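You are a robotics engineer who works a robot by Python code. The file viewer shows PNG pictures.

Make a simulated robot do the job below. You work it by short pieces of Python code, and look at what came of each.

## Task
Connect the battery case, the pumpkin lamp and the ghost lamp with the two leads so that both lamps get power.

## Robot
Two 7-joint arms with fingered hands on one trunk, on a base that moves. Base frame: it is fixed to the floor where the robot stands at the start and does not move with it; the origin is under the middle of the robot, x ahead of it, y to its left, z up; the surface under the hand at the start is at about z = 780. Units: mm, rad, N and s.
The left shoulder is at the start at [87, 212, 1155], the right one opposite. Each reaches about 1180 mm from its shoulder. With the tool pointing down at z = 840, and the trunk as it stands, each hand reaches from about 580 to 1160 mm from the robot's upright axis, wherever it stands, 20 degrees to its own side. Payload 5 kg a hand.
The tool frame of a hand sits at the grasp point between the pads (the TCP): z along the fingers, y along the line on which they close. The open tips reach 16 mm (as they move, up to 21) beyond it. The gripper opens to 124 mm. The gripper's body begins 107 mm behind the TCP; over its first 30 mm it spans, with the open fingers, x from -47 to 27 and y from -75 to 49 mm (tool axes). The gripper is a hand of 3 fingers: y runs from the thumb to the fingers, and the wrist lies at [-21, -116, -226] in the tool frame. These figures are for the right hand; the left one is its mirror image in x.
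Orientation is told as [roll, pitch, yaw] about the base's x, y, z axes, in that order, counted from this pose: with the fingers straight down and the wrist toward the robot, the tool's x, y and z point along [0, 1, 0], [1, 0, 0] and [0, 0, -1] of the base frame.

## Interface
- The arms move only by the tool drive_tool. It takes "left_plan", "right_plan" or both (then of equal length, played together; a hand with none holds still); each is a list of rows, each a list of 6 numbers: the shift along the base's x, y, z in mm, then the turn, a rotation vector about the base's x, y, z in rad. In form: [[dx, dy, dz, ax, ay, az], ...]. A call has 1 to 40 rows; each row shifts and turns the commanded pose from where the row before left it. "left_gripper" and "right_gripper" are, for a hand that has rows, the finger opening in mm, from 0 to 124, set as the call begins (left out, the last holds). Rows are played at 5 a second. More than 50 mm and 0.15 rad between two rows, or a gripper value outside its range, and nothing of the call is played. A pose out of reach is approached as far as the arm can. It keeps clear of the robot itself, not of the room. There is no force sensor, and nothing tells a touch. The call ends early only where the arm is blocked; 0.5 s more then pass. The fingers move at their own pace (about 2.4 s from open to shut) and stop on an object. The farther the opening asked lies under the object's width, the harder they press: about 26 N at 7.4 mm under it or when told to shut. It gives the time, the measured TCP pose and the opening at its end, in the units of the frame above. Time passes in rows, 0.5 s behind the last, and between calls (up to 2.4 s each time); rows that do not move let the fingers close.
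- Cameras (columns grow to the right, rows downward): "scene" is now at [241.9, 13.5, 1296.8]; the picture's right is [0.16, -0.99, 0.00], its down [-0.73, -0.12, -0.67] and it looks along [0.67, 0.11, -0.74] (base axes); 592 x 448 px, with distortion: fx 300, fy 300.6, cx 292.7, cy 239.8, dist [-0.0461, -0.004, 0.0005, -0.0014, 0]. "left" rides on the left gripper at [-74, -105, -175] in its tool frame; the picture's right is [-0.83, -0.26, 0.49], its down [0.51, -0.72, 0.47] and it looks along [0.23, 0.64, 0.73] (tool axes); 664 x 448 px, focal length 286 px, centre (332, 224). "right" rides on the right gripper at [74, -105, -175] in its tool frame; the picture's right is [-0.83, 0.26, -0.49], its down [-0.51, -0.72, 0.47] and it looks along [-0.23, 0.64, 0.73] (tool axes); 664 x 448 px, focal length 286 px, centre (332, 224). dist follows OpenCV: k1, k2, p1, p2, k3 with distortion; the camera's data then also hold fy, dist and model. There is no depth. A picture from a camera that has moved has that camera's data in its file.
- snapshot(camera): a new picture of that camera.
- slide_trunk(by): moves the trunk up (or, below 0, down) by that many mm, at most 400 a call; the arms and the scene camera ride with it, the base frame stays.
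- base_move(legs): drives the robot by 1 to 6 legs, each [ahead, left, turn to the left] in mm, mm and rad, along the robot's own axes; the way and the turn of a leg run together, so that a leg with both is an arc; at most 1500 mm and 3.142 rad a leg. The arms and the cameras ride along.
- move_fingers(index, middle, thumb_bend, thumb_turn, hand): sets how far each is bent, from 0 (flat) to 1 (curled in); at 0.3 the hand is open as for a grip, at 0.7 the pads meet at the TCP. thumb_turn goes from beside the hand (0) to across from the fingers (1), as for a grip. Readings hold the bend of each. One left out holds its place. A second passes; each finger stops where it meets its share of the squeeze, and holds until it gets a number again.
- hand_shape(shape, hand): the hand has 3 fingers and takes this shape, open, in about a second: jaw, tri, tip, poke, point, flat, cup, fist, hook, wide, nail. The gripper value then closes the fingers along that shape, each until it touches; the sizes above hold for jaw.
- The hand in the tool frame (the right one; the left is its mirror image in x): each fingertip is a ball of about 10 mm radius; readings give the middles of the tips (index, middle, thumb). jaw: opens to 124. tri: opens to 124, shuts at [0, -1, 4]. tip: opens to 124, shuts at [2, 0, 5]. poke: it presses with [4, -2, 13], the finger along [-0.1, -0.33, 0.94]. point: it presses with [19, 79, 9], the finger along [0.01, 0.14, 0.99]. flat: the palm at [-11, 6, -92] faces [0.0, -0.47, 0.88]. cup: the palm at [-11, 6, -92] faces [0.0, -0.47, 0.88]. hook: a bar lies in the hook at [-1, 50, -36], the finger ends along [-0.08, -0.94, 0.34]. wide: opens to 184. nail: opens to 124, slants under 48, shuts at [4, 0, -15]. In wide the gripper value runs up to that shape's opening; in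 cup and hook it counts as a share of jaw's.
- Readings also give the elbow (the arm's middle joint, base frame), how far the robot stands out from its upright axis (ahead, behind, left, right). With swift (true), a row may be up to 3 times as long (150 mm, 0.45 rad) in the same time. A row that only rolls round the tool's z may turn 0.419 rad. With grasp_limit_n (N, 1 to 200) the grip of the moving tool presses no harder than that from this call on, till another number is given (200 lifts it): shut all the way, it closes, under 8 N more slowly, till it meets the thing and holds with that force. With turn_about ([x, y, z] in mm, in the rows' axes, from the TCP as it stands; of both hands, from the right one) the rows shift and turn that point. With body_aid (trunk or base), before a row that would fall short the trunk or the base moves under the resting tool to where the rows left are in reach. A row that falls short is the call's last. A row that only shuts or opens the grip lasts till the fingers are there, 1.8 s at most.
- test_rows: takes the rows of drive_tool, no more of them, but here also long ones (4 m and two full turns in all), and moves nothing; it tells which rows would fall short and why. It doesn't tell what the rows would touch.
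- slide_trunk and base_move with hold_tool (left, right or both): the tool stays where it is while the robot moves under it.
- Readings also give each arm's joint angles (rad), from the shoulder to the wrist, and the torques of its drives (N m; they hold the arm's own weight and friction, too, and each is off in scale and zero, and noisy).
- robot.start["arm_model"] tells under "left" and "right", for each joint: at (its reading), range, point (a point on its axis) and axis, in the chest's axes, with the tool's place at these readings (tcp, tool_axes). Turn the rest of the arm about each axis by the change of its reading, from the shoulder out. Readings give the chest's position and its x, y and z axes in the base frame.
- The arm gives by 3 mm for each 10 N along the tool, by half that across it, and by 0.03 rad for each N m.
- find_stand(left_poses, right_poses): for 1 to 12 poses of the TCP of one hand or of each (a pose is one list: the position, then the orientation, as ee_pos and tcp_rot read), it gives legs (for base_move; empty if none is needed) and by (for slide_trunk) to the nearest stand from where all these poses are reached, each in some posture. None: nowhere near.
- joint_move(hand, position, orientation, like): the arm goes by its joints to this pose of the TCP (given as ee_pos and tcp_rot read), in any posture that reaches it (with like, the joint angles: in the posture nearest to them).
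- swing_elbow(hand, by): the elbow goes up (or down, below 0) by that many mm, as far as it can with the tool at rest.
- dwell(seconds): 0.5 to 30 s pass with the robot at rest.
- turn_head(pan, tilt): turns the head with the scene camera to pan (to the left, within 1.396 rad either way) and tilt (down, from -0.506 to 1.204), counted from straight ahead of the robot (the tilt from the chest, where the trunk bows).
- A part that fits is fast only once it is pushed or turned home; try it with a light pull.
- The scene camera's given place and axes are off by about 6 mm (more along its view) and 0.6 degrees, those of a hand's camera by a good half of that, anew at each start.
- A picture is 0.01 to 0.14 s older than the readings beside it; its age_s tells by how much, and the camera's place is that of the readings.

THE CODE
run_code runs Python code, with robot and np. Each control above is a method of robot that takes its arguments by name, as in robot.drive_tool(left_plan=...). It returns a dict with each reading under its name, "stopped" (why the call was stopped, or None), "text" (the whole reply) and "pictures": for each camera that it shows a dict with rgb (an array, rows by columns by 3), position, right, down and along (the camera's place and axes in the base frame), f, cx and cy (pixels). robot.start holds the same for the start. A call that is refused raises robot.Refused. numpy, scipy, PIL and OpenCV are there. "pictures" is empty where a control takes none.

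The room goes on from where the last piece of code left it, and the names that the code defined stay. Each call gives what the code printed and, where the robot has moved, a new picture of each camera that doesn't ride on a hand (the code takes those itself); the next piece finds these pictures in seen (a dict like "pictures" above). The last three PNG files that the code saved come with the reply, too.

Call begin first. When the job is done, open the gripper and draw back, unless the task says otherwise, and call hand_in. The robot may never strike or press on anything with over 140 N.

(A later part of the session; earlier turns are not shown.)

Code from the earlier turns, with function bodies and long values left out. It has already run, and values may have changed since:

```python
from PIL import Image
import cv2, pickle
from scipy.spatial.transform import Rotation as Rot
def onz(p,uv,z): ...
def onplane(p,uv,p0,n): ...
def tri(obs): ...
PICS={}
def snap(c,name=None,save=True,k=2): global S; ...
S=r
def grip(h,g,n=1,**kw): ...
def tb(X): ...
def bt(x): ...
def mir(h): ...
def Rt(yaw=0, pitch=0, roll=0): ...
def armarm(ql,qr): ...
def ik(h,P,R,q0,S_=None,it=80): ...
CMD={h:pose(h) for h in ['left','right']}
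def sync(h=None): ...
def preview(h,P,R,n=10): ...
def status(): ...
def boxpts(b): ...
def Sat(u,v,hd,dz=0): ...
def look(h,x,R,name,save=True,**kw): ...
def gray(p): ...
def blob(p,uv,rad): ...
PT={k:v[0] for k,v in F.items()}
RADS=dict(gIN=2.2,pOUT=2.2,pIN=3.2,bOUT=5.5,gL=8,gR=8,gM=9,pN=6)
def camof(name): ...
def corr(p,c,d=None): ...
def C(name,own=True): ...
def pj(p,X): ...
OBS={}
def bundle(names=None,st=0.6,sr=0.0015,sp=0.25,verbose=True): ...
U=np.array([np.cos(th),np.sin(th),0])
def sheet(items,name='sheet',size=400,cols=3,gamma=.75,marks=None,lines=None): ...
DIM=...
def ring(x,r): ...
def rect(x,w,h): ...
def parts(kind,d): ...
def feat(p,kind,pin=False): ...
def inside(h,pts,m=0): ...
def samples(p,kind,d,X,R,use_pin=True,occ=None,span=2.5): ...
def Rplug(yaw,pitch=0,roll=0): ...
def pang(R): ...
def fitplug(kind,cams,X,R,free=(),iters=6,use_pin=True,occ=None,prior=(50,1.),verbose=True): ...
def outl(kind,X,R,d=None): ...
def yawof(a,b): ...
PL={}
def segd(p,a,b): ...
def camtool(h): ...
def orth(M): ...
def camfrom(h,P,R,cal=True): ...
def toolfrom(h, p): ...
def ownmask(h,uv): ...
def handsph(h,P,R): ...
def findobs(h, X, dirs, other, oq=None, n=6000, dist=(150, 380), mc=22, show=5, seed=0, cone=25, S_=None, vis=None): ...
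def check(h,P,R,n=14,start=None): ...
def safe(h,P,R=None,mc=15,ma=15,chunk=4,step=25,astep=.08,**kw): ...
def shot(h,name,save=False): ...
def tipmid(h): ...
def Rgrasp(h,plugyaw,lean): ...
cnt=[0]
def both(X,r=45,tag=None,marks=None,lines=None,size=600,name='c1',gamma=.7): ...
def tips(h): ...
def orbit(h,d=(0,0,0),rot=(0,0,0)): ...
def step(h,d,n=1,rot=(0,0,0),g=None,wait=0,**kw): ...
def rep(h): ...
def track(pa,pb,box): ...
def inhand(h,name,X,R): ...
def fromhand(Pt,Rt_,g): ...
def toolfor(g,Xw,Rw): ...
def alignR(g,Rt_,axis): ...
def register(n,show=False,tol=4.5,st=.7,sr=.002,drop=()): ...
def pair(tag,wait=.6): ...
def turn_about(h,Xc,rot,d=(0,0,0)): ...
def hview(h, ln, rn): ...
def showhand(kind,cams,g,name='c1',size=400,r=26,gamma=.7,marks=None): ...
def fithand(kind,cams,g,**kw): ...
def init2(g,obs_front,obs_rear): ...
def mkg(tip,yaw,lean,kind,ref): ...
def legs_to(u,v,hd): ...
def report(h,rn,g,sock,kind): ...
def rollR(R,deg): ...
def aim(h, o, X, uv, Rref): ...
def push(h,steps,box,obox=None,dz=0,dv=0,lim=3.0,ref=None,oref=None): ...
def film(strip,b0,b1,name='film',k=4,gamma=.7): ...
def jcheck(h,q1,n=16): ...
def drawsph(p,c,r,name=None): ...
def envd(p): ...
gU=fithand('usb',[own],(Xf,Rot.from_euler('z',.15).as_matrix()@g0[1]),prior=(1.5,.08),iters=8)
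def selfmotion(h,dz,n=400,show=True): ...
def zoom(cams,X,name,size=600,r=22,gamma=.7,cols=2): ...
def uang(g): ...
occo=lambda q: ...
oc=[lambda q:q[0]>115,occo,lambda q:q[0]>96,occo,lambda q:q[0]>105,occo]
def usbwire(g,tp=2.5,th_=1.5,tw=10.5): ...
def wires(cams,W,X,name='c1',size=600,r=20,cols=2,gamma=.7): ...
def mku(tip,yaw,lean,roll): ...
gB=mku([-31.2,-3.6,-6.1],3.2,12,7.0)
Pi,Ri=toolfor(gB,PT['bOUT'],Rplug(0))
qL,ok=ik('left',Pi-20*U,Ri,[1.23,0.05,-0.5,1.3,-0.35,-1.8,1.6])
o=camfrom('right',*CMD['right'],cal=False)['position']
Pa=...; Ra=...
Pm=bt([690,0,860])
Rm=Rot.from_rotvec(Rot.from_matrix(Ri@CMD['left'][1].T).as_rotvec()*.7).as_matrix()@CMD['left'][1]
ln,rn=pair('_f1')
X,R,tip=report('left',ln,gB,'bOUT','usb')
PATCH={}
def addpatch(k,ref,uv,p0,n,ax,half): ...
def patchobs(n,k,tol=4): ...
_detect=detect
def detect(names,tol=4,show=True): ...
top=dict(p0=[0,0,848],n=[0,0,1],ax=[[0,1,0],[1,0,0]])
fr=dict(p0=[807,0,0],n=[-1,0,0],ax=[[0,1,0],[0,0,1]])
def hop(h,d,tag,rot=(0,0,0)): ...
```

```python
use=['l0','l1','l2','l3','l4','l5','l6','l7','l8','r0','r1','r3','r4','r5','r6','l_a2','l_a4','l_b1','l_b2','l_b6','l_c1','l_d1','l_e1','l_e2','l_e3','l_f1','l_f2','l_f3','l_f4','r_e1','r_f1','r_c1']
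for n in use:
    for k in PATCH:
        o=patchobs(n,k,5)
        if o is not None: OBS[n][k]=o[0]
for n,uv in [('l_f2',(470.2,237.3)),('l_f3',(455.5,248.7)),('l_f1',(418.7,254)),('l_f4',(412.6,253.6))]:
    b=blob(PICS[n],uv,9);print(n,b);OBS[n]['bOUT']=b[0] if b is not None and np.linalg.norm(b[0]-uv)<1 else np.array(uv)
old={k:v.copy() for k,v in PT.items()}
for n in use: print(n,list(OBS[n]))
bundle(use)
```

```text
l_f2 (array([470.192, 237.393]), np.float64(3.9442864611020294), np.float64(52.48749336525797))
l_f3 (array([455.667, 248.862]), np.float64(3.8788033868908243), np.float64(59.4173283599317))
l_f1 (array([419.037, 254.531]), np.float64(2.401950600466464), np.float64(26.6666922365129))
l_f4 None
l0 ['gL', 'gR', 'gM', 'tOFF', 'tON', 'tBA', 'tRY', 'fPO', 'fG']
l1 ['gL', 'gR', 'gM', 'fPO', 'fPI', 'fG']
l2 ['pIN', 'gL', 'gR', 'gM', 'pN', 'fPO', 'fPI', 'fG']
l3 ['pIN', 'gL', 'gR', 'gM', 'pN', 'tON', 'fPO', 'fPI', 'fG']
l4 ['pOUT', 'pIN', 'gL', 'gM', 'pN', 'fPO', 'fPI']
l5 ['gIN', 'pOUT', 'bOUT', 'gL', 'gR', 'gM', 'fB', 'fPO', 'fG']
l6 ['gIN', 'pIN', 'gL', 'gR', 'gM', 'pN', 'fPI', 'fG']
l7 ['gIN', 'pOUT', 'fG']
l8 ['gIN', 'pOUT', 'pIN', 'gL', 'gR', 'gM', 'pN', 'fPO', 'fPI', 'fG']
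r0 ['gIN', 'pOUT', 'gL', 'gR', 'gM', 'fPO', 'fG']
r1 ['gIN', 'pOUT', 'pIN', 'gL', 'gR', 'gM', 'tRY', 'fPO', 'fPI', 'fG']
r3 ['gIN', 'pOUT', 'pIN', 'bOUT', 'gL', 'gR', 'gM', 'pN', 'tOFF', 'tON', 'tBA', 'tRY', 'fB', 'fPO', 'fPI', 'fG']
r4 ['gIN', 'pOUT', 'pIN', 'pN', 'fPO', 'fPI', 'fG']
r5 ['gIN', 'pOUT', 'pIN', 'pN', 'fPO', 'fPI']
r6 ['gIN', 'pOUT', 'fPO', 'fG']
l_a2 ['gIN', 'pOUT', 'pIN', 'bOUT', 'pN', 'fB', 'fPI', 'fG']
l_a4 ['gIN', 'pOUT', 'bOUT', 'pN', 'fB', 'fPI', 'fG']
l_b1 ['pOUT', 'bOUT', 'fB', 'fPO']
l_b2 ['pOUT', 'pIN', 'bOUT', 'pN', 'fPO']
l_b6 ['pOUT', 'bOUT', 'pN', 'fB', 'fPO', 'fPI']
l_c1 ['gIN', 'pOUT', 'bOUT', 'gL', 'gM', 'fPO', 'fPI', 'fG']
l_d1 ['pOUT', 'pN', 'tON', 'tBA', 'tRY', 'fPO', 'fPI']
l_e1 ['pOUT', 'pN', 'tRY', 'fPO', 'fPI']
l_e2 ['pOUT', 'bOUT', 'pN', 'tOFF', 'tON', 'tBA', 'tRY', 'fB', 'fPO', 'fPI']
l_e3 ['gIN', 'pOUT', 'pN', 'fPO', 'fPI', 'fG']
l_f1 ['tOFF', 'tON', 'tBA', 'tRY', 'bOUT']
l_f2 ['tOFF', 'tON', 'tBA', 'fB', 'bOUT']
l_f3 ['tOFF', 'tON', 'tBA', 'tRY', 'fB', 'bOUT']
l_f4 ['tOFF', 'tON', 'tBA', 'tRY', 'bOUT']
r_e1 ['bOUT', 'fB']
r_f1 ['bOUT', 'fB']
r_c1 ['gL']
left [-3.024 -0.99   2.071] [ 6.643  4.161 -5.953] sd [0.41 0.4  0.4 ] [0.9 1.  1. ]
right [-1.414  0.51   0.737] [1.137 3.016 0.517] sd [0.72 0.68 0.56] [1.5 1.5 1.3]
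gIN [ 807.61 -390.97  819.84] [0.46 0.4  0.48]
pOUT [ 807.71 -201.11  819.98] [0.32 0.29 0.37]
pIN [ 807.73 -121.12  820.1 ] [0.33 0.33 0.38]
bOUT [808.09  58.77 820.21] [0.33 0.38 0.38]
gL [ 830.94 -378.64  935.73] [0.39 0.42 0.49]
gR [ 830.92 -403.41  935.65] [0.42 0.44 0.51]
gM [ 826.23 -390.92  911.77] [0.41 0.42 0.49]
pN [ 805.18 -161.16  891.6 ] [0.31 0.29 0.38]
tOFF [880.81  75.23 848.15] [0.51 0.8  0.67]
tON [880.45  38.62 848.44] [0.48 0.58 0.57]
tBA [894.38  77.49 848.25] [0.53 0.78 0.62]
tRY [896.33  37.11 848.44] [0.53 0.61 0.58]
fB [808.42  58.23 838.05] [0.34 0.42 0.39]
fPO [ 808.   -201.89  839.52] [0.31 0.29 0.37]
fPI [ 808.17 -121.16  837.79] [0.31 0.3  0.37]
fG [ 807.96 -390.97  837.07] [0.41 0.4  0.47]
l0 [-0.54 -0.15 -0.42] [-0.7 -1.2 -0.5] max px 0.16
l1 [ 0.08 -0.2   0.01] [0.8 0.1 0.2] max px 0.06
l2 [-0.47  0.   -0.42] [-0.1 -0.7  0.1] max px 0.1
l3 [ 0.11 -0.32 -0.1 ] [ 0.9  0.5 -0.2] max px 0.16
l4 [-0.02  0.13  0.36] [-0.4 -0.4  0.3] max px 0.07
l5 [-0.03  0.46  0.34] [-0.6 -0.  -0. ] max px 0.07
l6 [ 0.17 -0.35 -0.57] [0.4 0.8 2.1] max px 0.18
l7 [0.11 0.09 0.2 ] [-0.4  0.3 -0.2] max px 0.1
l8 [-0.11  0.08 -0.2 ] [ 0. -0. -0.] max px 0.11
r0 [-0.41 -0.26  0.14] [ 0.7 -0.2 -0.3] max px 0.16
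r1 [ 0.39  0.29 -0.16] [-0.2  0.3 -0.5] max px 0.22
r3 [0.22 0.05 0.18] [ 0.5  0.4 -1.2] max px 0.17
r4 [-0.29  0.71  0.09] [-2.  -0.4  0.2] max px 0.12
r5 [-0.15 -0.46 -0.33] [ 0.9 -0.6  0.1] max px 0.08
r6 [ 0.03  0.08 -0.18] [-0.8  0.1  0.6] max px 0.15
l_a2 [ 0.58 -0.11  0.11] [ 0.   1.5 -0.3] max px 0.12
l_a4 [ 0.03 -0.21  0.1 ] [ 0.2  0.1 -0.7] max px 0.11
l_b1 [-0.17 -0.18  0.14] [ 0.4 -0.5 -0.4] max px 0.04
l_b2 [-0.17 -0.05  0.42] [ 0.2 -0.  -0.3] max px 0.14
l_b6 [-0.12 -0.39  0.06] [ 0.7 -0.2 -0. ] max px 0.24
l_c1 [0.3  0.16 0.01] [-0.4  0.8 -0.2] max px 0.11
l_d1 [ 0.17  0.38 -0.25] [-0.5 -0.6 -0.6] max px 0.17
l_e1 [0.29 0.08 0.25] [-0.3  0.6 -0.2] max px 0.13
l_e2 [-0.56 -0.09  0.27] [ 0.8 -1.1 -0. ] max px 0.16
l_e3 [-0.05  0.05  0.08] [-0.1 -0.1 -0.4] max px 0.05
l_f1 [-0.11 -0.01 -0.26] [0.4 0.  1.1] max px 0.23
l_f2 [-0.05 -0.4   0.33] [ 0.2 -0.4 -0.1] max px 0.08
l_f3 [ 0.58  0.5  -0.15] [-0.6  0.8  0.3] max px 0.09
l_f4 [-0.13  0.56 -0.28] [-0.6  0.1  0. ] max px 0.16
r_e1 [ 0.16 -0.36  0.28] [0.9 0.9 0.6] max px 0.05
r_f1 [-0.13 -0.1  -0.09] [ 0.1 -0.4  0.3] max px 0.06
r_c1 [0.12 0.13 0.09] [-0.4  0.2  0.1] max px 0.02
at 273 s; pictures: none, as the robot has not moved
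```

```python
ZT=780.5
for n in ['r_e2','r_e3']: register(n)
cs=[hview('left',a,b) for a,b in [('r_e1','l_e1'),('l_e1','l_e1'),('r_e2','l_e2'),('l_e2','l_e2'),('r_e3','l_e3'),('l_e3','l_e3')]]
tipU,e=tri([(cs[0],(65.4,353.7)),(cs[2],(43,375.3)),(cs[4],(63.3,367.5)),(cs[5],(365.8,269.3)),(cs[5],(365.8,269.3))]);print(tipU,e)
gA=fithand('usb',cs,gB,occ=oc,use_pin=False,iters=10);print(uang(gA))
gB=mku(tipU+np.array([0,.4,-.4]),3.2,12,7.0)
wires([cs[0],cs[2],cs[4],hview('left','l_f4','l_f4')],usbwire(gB),gU[0]-3*gU[1][:,0],r=22)
for n in ['l_f1','l_f2','l_f4']: print(n,end=' ');report('left',n,gB,'bOUT','usb')
```

```text
r_e2 {'bOUT': 0.05, 'fB': 0.03} [ 0.1 -0.3  0.2] [0.9 1.  0.7]
r_e3 {'bOUT': 0.06, 'fB': 0.05} [ 0.1 -0.3  0.3] [0.9 1.1 0.8]
[-30.839  -3.915  -5.271] [array([1.2, 0. ]), array([-0.1, -1.4]), array([-0.2,  0.9]), array([ 0.2, -0.2]), array([ 0.2, -0.2])]
usb front [-21.7   -3.26  -7.78] tip [-30.82  -3.73  -5.92] yaw -177.0 lean 11.5 [114, 128, 102, 126, 119, 128]
[ 3.  11.5  6.3]
l_f1 tip-sock [-37.5   -0.13   5.85] ang [-0.09 -0.19 -0.08] tool-cmd [-5.47  1.4   5.7 ]
l_f2 tip-sock [-73.38   0.36   6.76] ang [-0.08 -0.12 -0.1 ] tool-cmd [-41.34   1.88   6.57]
l_f4 tip-sock [-33.32   0.46   1.74] ang [-0.05  0.11 -0.16] tool-cmd [-1.23  1.95  1.43]
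at 273 s; pictures: c1.png
```

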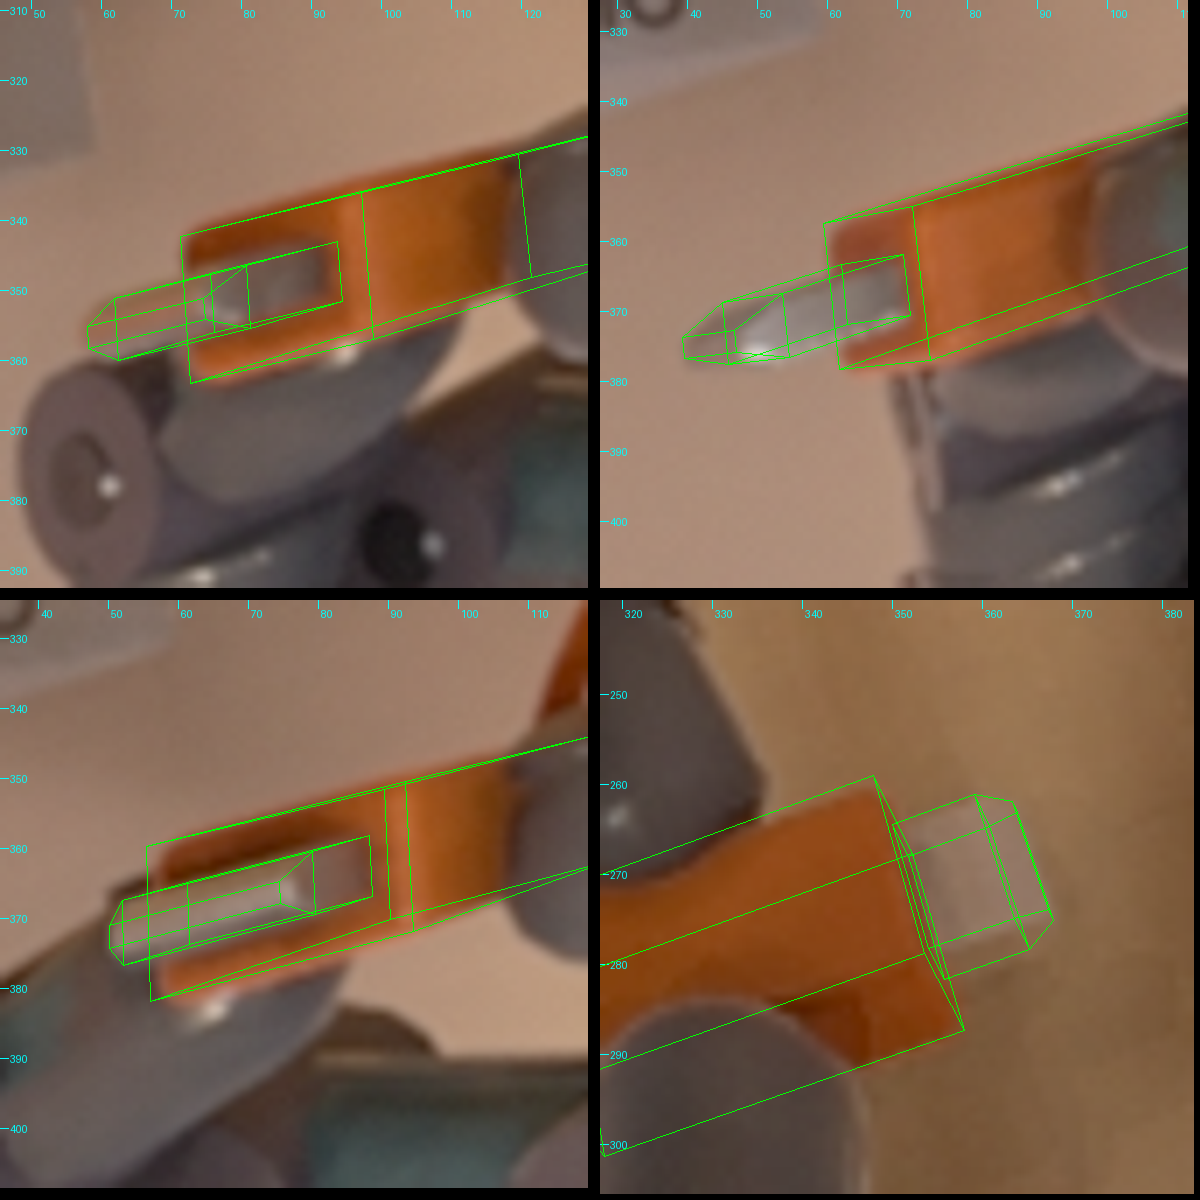

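```python
gB=mku([-30.8,-3.95,-5.7],3.1,11.8,6.7)
step('left',(22,0,-1.6),3)
ln,rn=pair('_f5');X,R,tip=report('left',ln,gB,'bOUT','usb');rep('left')
e=tb(tip-PT['bOUT']);step('left',(-3.5-e[0],-e[1]*.7,-e[2]*.7),1)
ln,rn=pair('_f6');X,R,tip=report('left',ln,gB,'bOUT','usb');rep('left')
sheet([(ln,tip-10*U,30),(rn,tip-15*U,35)],'c1',size=600,lines=outl('usb',X,R),marks=np.array([PT['bOUT']]))
```

```text
l_f5 {'tOFF': 0.1, 'tON': 0.07, 'tBA': 0.02, 'tRY': 0.01} [ 0.1 -0.2  0.2] [0.3 0.3 0.1]
r_f5 {'bOUT': 0.03} [ 0.3 -0.1  0.3] [0.7 1.6 0. ]
tip-sock [-11.18  -0.68   0.7 ] ang [-0.02  0.31  0.19] tool-cmd [-1.07  1.29  2.03]
cmd [768.9  60.5 807.2] err [-0.6  0.3  2.7] [-3. -2. -2.] gap 9.8 [ -6.1  14.6 -14.2  -3.4 -18.9 -15.8] tq [51.1 -3.5  6.7 18.7 -1.2  0.6  0.6]
l_f6 {'tOFF': 0.08, 'tON': 0.04, 'tBA': 0.03, 'tRY': 0.02} [-0.1 -0.1  0.1] [0.4 0.  0.1]
r_f6 no marks
tip-sock [-3.36 -0.23 -0.22] ang [0.01 0.35 0.16] tool-cmd [-0.92  1.24  1.58]
cmd [776.6  61.  806.7] err [-0.3  0.9  1.9] [-3. -2. -2.] gap 9.8 [ -6.1  14.6 -14.2  -3.4 -18.9 -15.8] tq [50.9 -5.3  6.4 18.4 -1.2  0.7  0.6]
at 276 s; pictures: scene, c1.png
```

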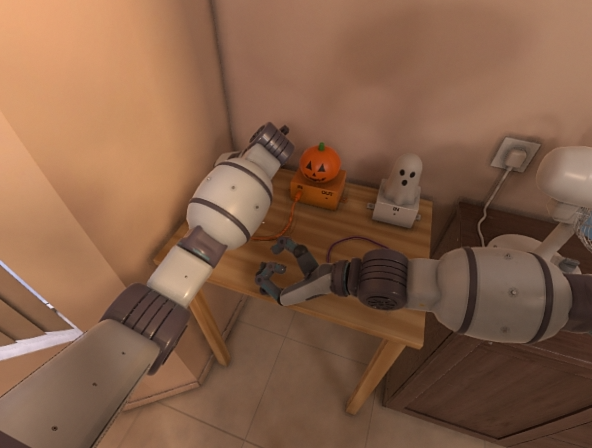

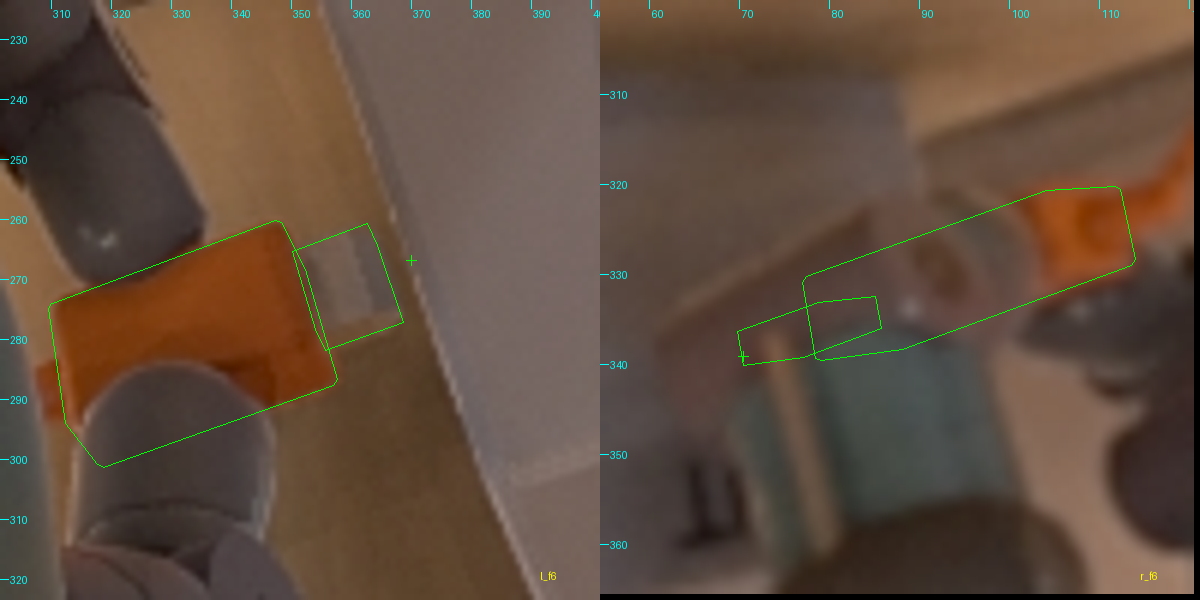

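```python
import io,contextlib
def quiet(f,*a,**k):
    with contextlib.redirect_stdout(io.StringIO()): return f(*a,**k)
def push2(h,steps,g,sock,kind,ref,box,comp=0.,lim=5,tgt=(0,0),first=(0,0),obox=None,oref=None):
    o='left' if h=='right' else 'right';strip=[];c=np.array(first,float)
    for s in steps:
        step(h,(s,c[0],c[1]),1,wait=1);cnt[0]+=1;n=f'{h[0]}_p{cnt[0]}';p=shot(h,n);quiet(register,n);po=snap(o,None,False)
        Pt,Rt_=toolfrom(h,C(n));X,R=fromhand(Pt,Rt_,g);e=tb(X+R[:,0]*DIM[kind]['Lp']-PT[sock]);lag=tb(Pt-CMD[h][0])
        print(n,'cmd',tb(CMD[h][0]).round(1),'tip',e.round(1),'lag',lag.round(1),'own',track(ref,p,box),'obs',None if obox is None else track(oref,po,obox),'tq',np.round(S[h+'_joint torques'][4:],1),len(OBS[n]))
        strip.append((p,po));c=-comp*(e[1:]-np.array(tgt))
        if lag[0]<-lim: print('lag limit');break
    return strip
refU=PICS['l_f6']
st=push2('left',[2,1.5,1.5,1.5,1.5],gB,'bOUT','usb',refU,(310,256,350,296),first=(.2,.1),lim=4)
film(st,(305,245,385,305),(60,305,130,360),k=3)
```

```text
l_p9 cmd [778.6  61.2 806.8] tip [-1.4  0.7 -0.3] lag [-1.   2.   1.4] own [-0.   -0.03  0.99] obs None tq [-1.2  0.5  0.7] 4
l_p10 cmd [780.1  61.2 806.8] tip [-0.6  1.  -0.2] lag [-1.7  2.3  1.4] own [-0.01 -0.05  0.99] obs None tq [-1.1  0.6  0.6] 4
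l_p11 cmd [781.6  61.2 806.8] tip [0.7 0.6 0. ] lag [-1.9  1.9  1.7] own [-0.02 -0.11  0.98] obs None tq [-1.1  0.9  0.6] 4
l_p12 cmd [783.1  61.2 806.8] tip [2.2 0.6 0.1] lag [-1.9  1.8  1.8] own [-0.1  -0.17  0.97] obs None tq [-1.   1.3  0.7] 4
l_p13 cmd [784.6  61.2 806.8] tip [2.9 1.2 0.3] lag [-2.7  2.5  1.9] own [-0.26 -0.08  0.93] obs None tq [-1.2  1.8  0.9] 4
at 279 s; pictures: scene, film.png
```

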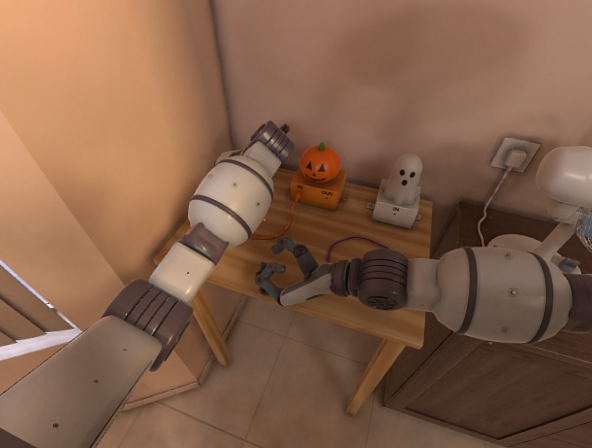

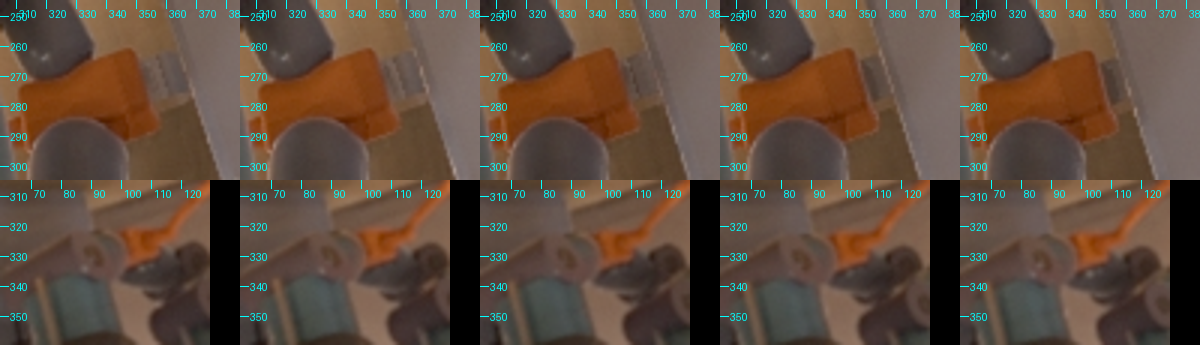

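```python
st=push2('left',[1.2,1.5,1.5,1.5,1.5,1.5],gB,'bOUT','usb',refU,(310,258,342,296),first=(-.9,-.2),comp=.6,tgt=(.2,0),lim=7.5)
film(st,(305,245,385,305),(60,305,130,360),k=4)
```

```text
l_p14 cmd [785.8  60.3 806.6] tip [ 3.9  0.6 -0.2] lag [-2.8  2.8  1.7] own [-0.33 -0.31  0.93] obs None tq [-1.1  2.   0.8] 4
l_p15 cmd [787.3  60.  806.7] tip [5.6 0.9 0.5] lag [-2.6  3.2  2.2] own [ 2.78 -2.    0.74] obs None tq [-0.4  2.1  0.5] 4
l_p16 cmd [788.8  59.6 806.4] tip [5.6 0.4 0.2] lag [-4.1  3.2  2.2] own [ 2.42 -1.92  0.75] obs None tq [-0.6  2.8  0.8] 4
l_p17 cmd [790.3  59.5 806.3] tip [6.  0.3 0.1] lag [-5.2  3.2  2.2] own [ 2.34 -1.88  0.78] obs None tq [-0.4  3.9  0.9] 4
l_p18 cmd [791.8  59.4 806.2] tip [6.9 0.1 0.7] lag [-5.9  3.   2.9] own [ 2.27 -1.85  0.77] obs None tq [-0.4  4.6  1. ] 4
l_p19 cmd [793.3  59.5 805.8] tip [10.1 -0.9  0.1] lag [-4.2  2.   2.7] own [ 2.19 -1.84  0.77] obs None tq [-0.7  3.5  0.9] 4
at 283 s; pictures: scene, film.png
```

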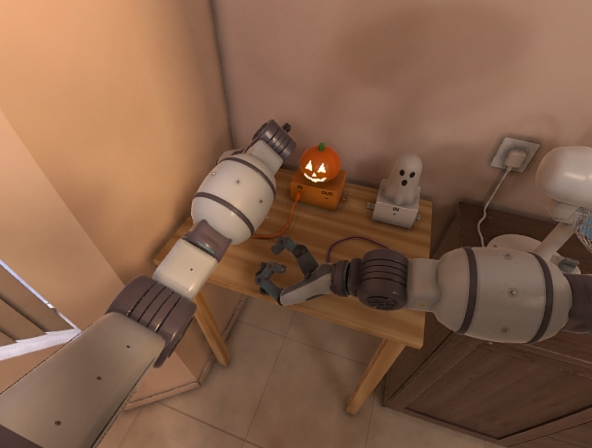

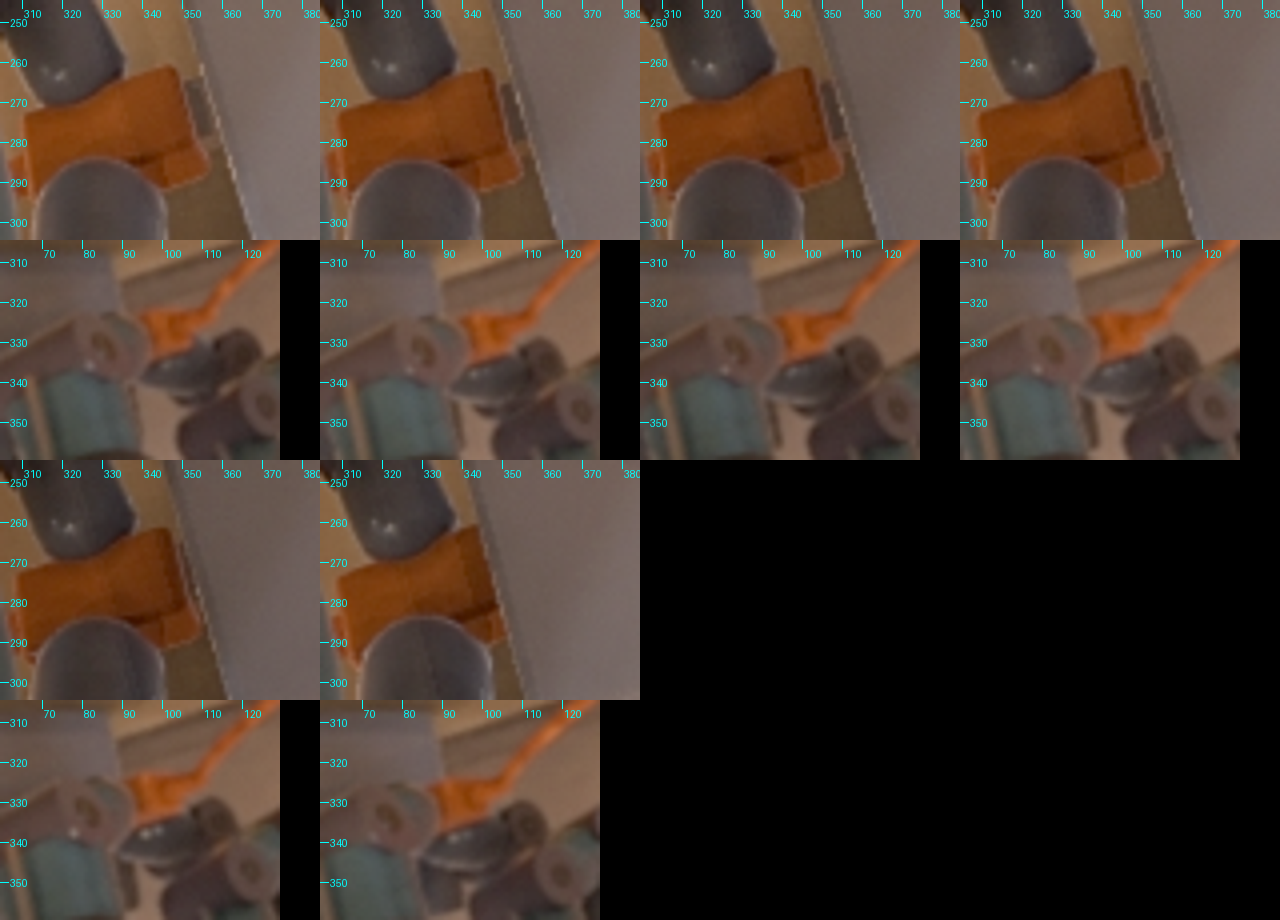

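```python
ref2=st[-1][0]
st=push2('left',[1.2,1.0],gB,'bOUT','usb',ref2,(310,258,340,296),first=(.5,0),lim=7.5)
st+=push2('left',[-2.5,-2,-1.2],gB,'bOUT','usb',ref2,(310,258,340,296),first=(.7,.7),comp=.5,tgt=(0,0),lim=7.5)
film(st,(305,245,385,305),(60,305,130,360),k=3)
```

```text
l_p20 cmd [794.5  60.  805.8] tip [10.3 -0.8  0.2] lag [-5.1  1.6  2.8] own [-0.03  0.03  0.99] obs None tq [-0.7  3.8  0.9] 4
l_p21 cmd [795.5  60.  805.8] tip [10.6 -0.3  0. ] lag [-5.8  2.2  2.6] own [-0.13  0.1   0.98] obs None tq [-1.   5.5  1. ] 4
l_p22 cmd [793.   60.7 806.5] tip [10.6 -0.7  0.4] lag [-3.3  1.1  2.3] own [-1.97  1.7   0.86] obs None tq [-1.1  2.3  0.9] 4
l_p23 cmd [791.   61.1 806.3] tip [ 9.9 -1.2 -0.2] lag [-2.   0.4  1.9] own [-2.36  1.68  0.85] obs None tq [-1.2  1.7  0.8] 4
l_p24 cmd [789.8  61.6 806.4] tip [ 9.6 -1.1 -0.3] lag [-1.1 -0.1  1.8] own [-2.32  1.8   0.84] obs None tq [-1.3  0.8  0.7] 4
at 286 s; pictures: scene, film.png
```

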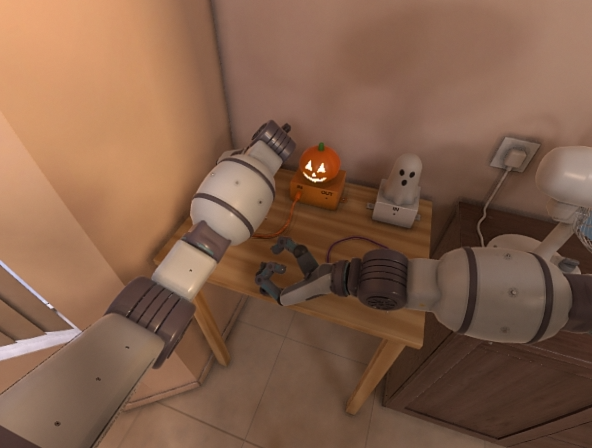

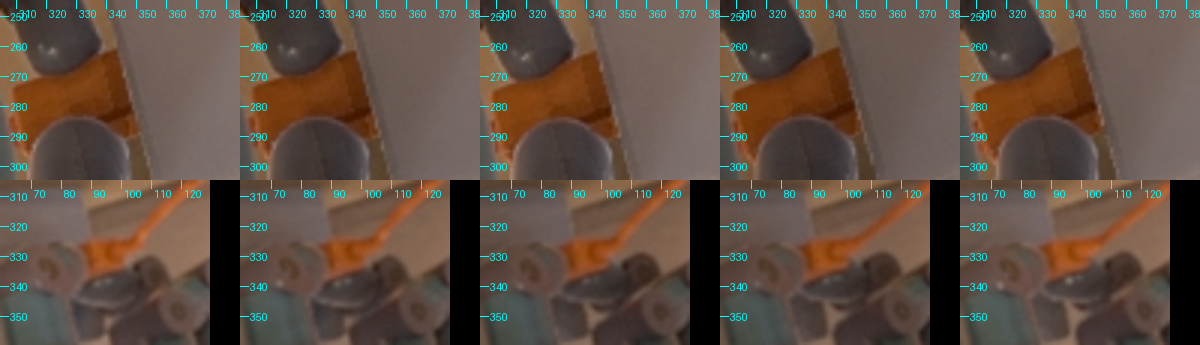

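```python
st=push2('left',[-1.3,1.8],gB,'bOUT','usb',ref2,(310,258,340,296),lim=7.5)
step('left',(0,0,0),1,g=30,wait=5);rep('left')
zt=tb(CMD['left'][1][:,2])
step('left',-zt*30+np.array([-6,0,0]),4)
step('left',(-25,0,5),2);status()
ln,rn=pair('_f7')
X,R,_=fitplug('usb',[ln,rn],PT['bOUT'],Rplug(0),use_pin=False);print(tb(X-PT['bOUT']))
sheet([(ln,PT['bOUT']-12*U,30),(rn,PT['bOUT']-12*U,35)],'c1',size=600,lines=outl('usb',PT['bOUT'],Rplug(0)))
Image.fromarray(PICS[ln]['rgb']).resize((1328,896)).save('full2.png')
```

```text
l_p25 cmd [788.5  61.6 806.4] tip [ 9.1 -1.2 -0.4] lag [-0.3 -0.1  1.7] own [-2.23  1.91  0.82] obs None tq [-1.6  0.1  0.8] 4
l_p26 cmd [790.3  61.6 806.4] tip [ 9.1 -1.  -0.6] lag [-2.1  0.   1.4] own [-2.12  1.82  0.82] obs None tq [-1.8  1.1  1.1] 4
cmd [790.3  61.6 806.4] err [-0.5  2.2  1.2] [-0. -1. -1.] gap 30.0 [ -4.8  25.9 -13.1  -3.  -26.  -16.1] tq [51.6 -4.5  6.1 19.6 -1.1  0.4  0.6]
left [752.   59.3 841.2] gap 30.0 elb [273. -27. 916.] q [ 1.27  0.11 -0.59  1.32 -0.3  -1.82  1.61] m0.19 (47, 'lwall', 6)
right [ 520.3 -138.   878.7] gap 26.7 elb [ 482. -814. 1042.] q [ 1.41  0.92 -1.5   2.14 -2.32  0.2   1.05] m0.38 (30, 'table', 5)
aa 69 t 291.3
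l_f7 {'tOFF': 0.07, 'tON': 0.07, 'tBA': 0.03, 'tRY': 0.03} [ 0.5 -0.5 -0.4] [ 1.1  1.4 -0.2]
r_f7 {'fB': 0.01} [ 0.1 -0.   0.1] [0.2 0.5 0. ]
usb front [807.62  59.14 819.93] ang [0.14 3.01 1.24] {} [(115, 0.15), (81, 0.11)]
[-0.471  0.372 -0.277]
at 292 s; pictures: scene, c1.png, full2.png
```

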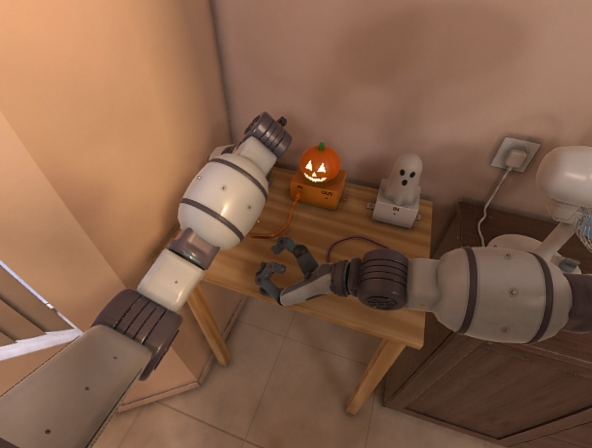

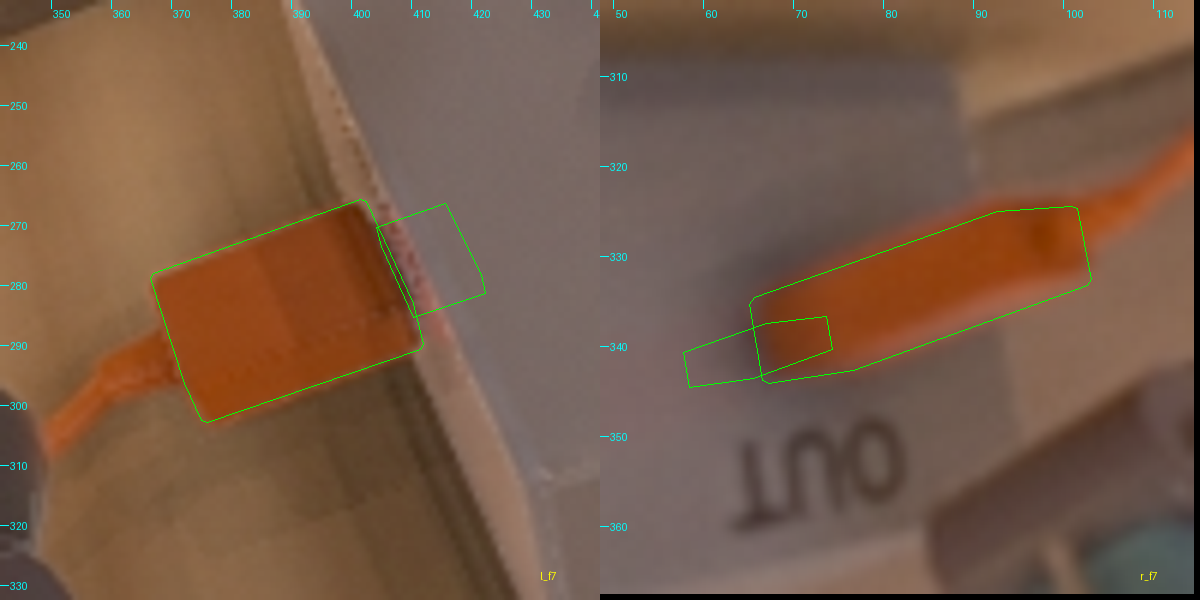

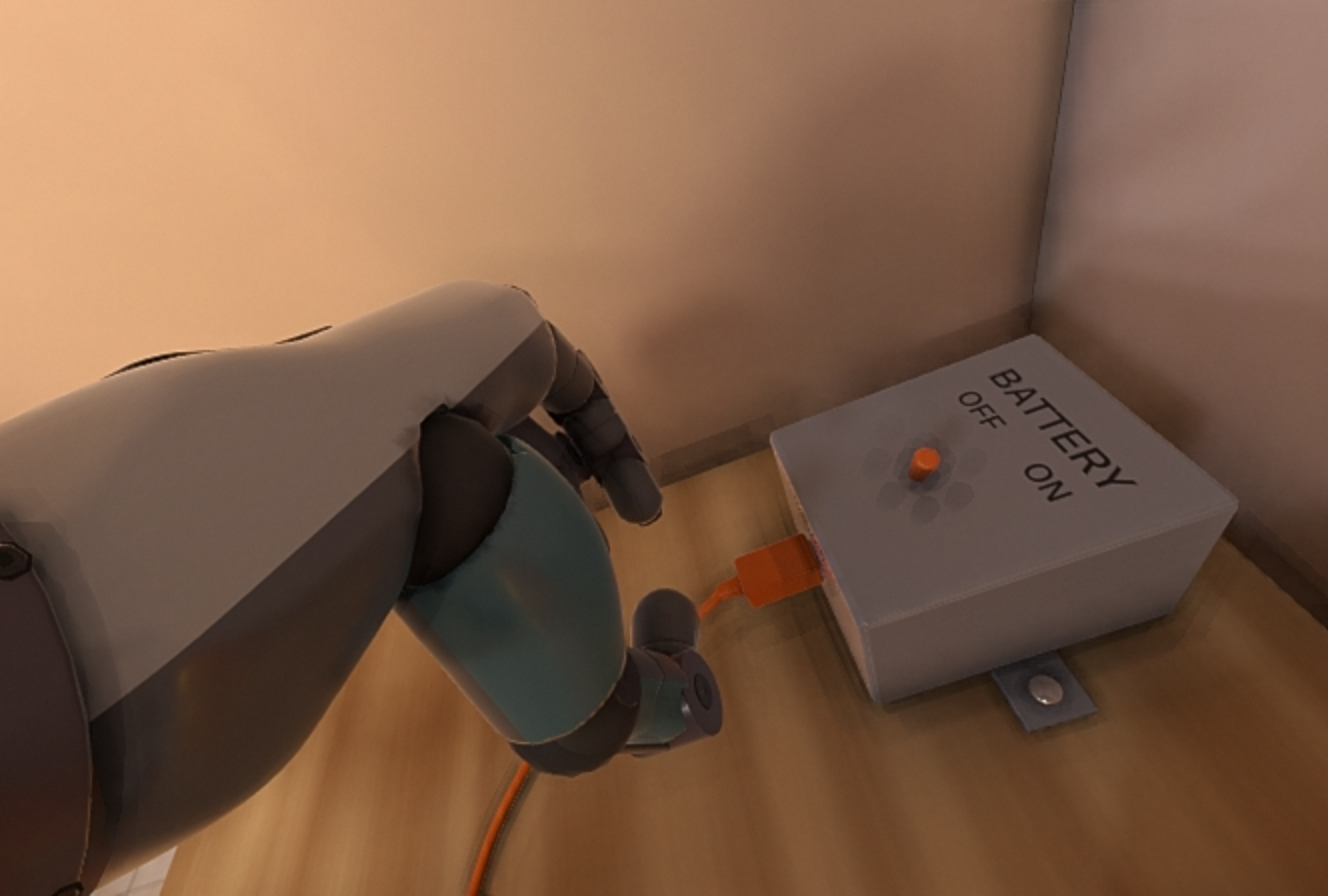

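```python
RADS.pop('bOUT')
safe('left',bt([700,30,900]),Rt(75,15),chunk=2,mc=20)
sync('right')
safe('right',bt([545,-240,915]),Rm if False else Rot.from_rotvec(Rot.from_matrix(Rt(90,0)@CMD['right'][1].T).as_rotvec()*.45).as_matrix()@CMD['right'][1],chunk=2,mc=20)
safe('right',bt([590,-380,880]),Rt(90,0),chunk=2,mc=25)
safe('left',bt([590,-50,890]),Rt(-5,25),chunk=2,mc=25);status()
ln,rn=pair('_g1')
Image.fromarray(PICS[rn]['rgb']).resize((1328,896)).save('full.png')
Image.fromarray(PICS[ln]['rgb']).resize((1328,896)).save('full2.png')
```

```text
left ok [698.5  30.5 902.5] (65, 'lwall', 5) aa 121 m0.17 elb [218.  22. 892.]
right ok [ 544.1 -239.7  914.9] (117, 'fan', 14) aa 120 m0.17 elb [ 434. -857. 1018.]
right ok [ 588.8 -380.4  879. ] (56, 'fan', 17) aa 207 m0.26 elb [ 424. -898. 1063.]
left ok [588.3 -49.2 892.4] (90, 'lwall', 19) aa 224 m0.38 elb [ 17. 192. 946.]
left [588.3 -49.2 892.4] gap 29.7 elb [ 17. 192. 946.] q [ 1.03  0.8  -0.77  2.13  0.4  -0.92  0.61] m0.38 (90, 'lwall', 19)
right [ 588.7 -380.5  879.1] gap 26.7 elb [ 424. -898. 1063.] q [ 1.18  1.1  -0.83  2.09 -1.67  1.08  2.74] m0.27 (58, 'fan', 17)
aa 224 t 314.8
l_g1 {'gIN': 0.03, 'pOUT': 0.04, 'gM': 0.02, 'fPO': 0.03, 'fPI': 0.05, 'fG': 0.09} [0.4 0.  0.5] [-1.  -0.1  0.9]
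r_g1 {'gIN': 0.02, 'fG': 0.02} [ 0.3 -0.2 -0.1] [ 0.3  0.8 -0.6]
at 315 s; pictures: scene, full.png, full2.png
```

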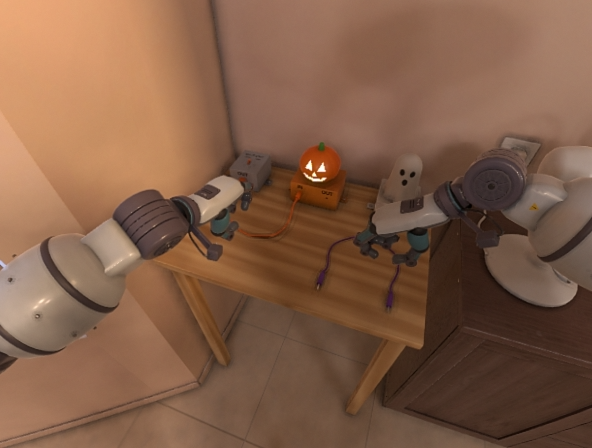

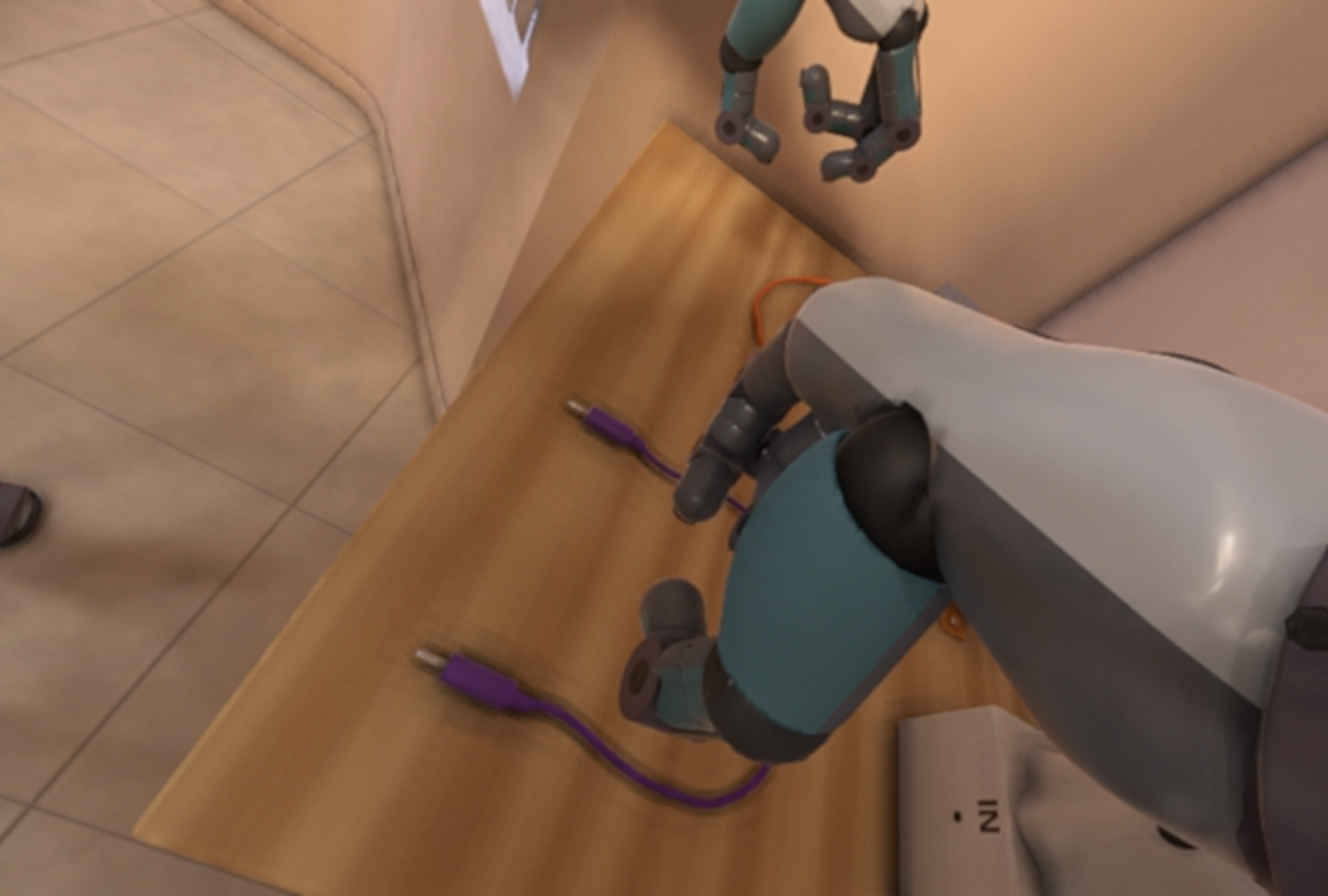

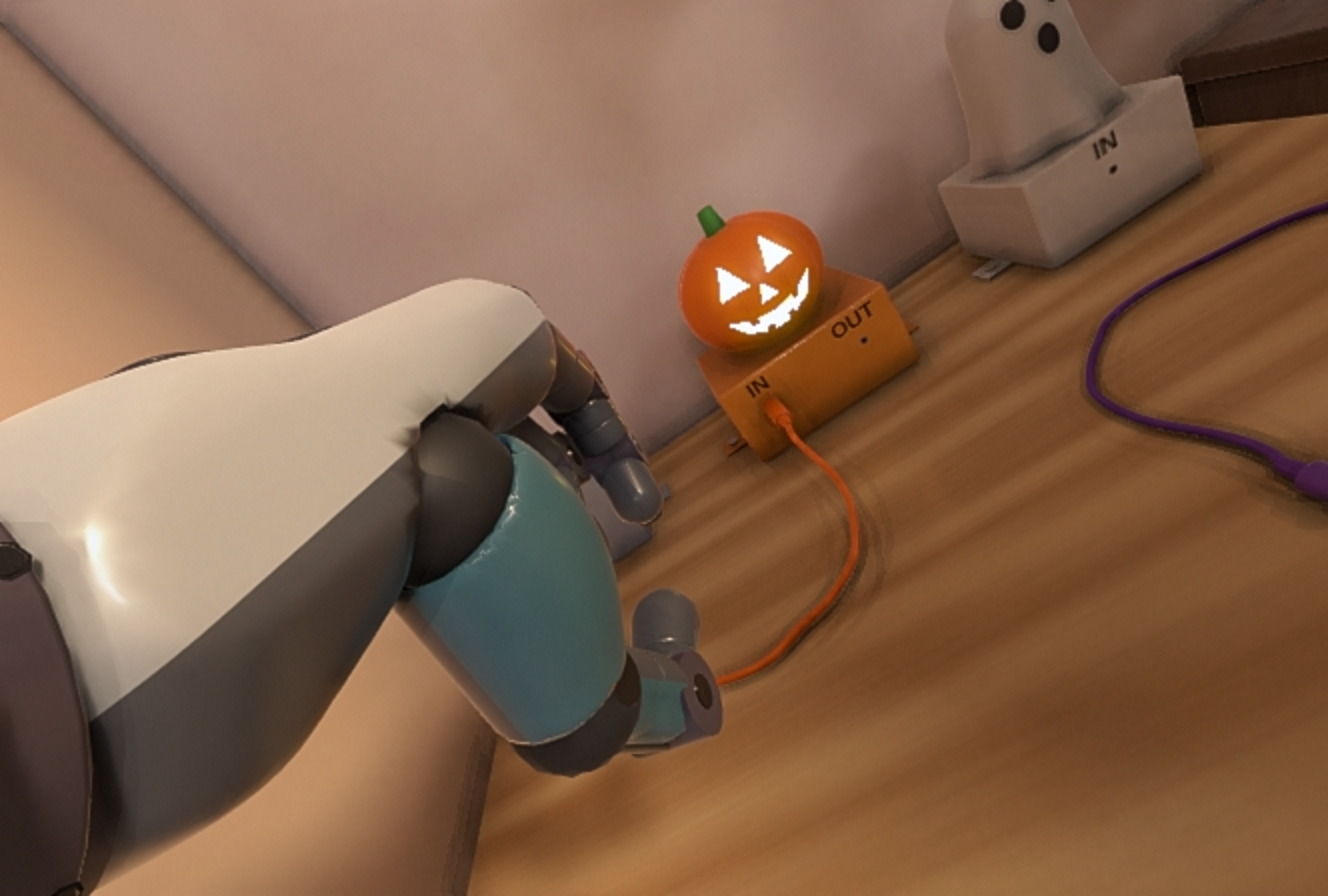

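```python
RADS.pop('pN')
Xf=onz(C('r_g1'),(224.5,335),786.5);Xr=onz(C('r_g1'),(256,348),786.5);print(tb(Xf),tb(Xr))
nb=['r_g1','r_d1','r3','r0','r1']
X,R,_=fitplug('jack',nb,Xf,Rplug(yawof(Xf,Xr)));PL['jB']=(X,R)
sheet([(n,X-10*R[:,0],30) for n in nb],'c1',lines=outl('jack',X,R))
grip('right',22,4,grasp_limit_n=5);print(S['right_fingertips'],S['right_finger_gap'])
G=X-19*R[:,0];Rg=Rgrasp('right',pang(R)[0],12)
Pg=np.array([G[0],G[1],ZT+11])-Rg@tipmid('right');print(tb(Pg))
preview('right',Pg+[0,0,20],Rg,5)
```

```text
[ 543.97  -420.392  786.5  ] [ 573.376 -419.338  786.5  ]
jack front [ 541.46 -419.2   786.32] ang [179.24   0.91   0.1 ] {} [(119, 0.11), (133, 0.18), (99, 0.14), (95, 0.11), (88, 0.19)]
[[4.8, 20.7, -13.9], [-13.1, -4.1, -56.8], [3.3, -22.0, -16.4]] 21.6
[ 561.272 -418.815  775.839]
 0.2 True [ 1.15  1.11 -0.83  2.07 -1.63  1.06  2.71] m0.29 (56, 'fan', 17) aa 235
 0.4 True [ 1.13  1.12 -0.84  2.05 -1.6   1.05  2.69] m0.31 (53, 'fan', 18) aa 245
 0.6 True [ 1.1   1.13 -0.84  2.03 -1.57  1.04  2.66] m0.34 (49, 'fan', 18) aa 254
 0.8 True [ 1.08  1.13 -0.85  2.01 -1.54  1.03  2.63] m0.37 (46, 'fan', 18) aa 264
 1.0 True [ 1.05  1.13 -0.85  1.98 -1.5   1.03  2.61] m0.40 (36, 'table', 8) aa 275
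at 317 s; pictures: scene, c1.png
```

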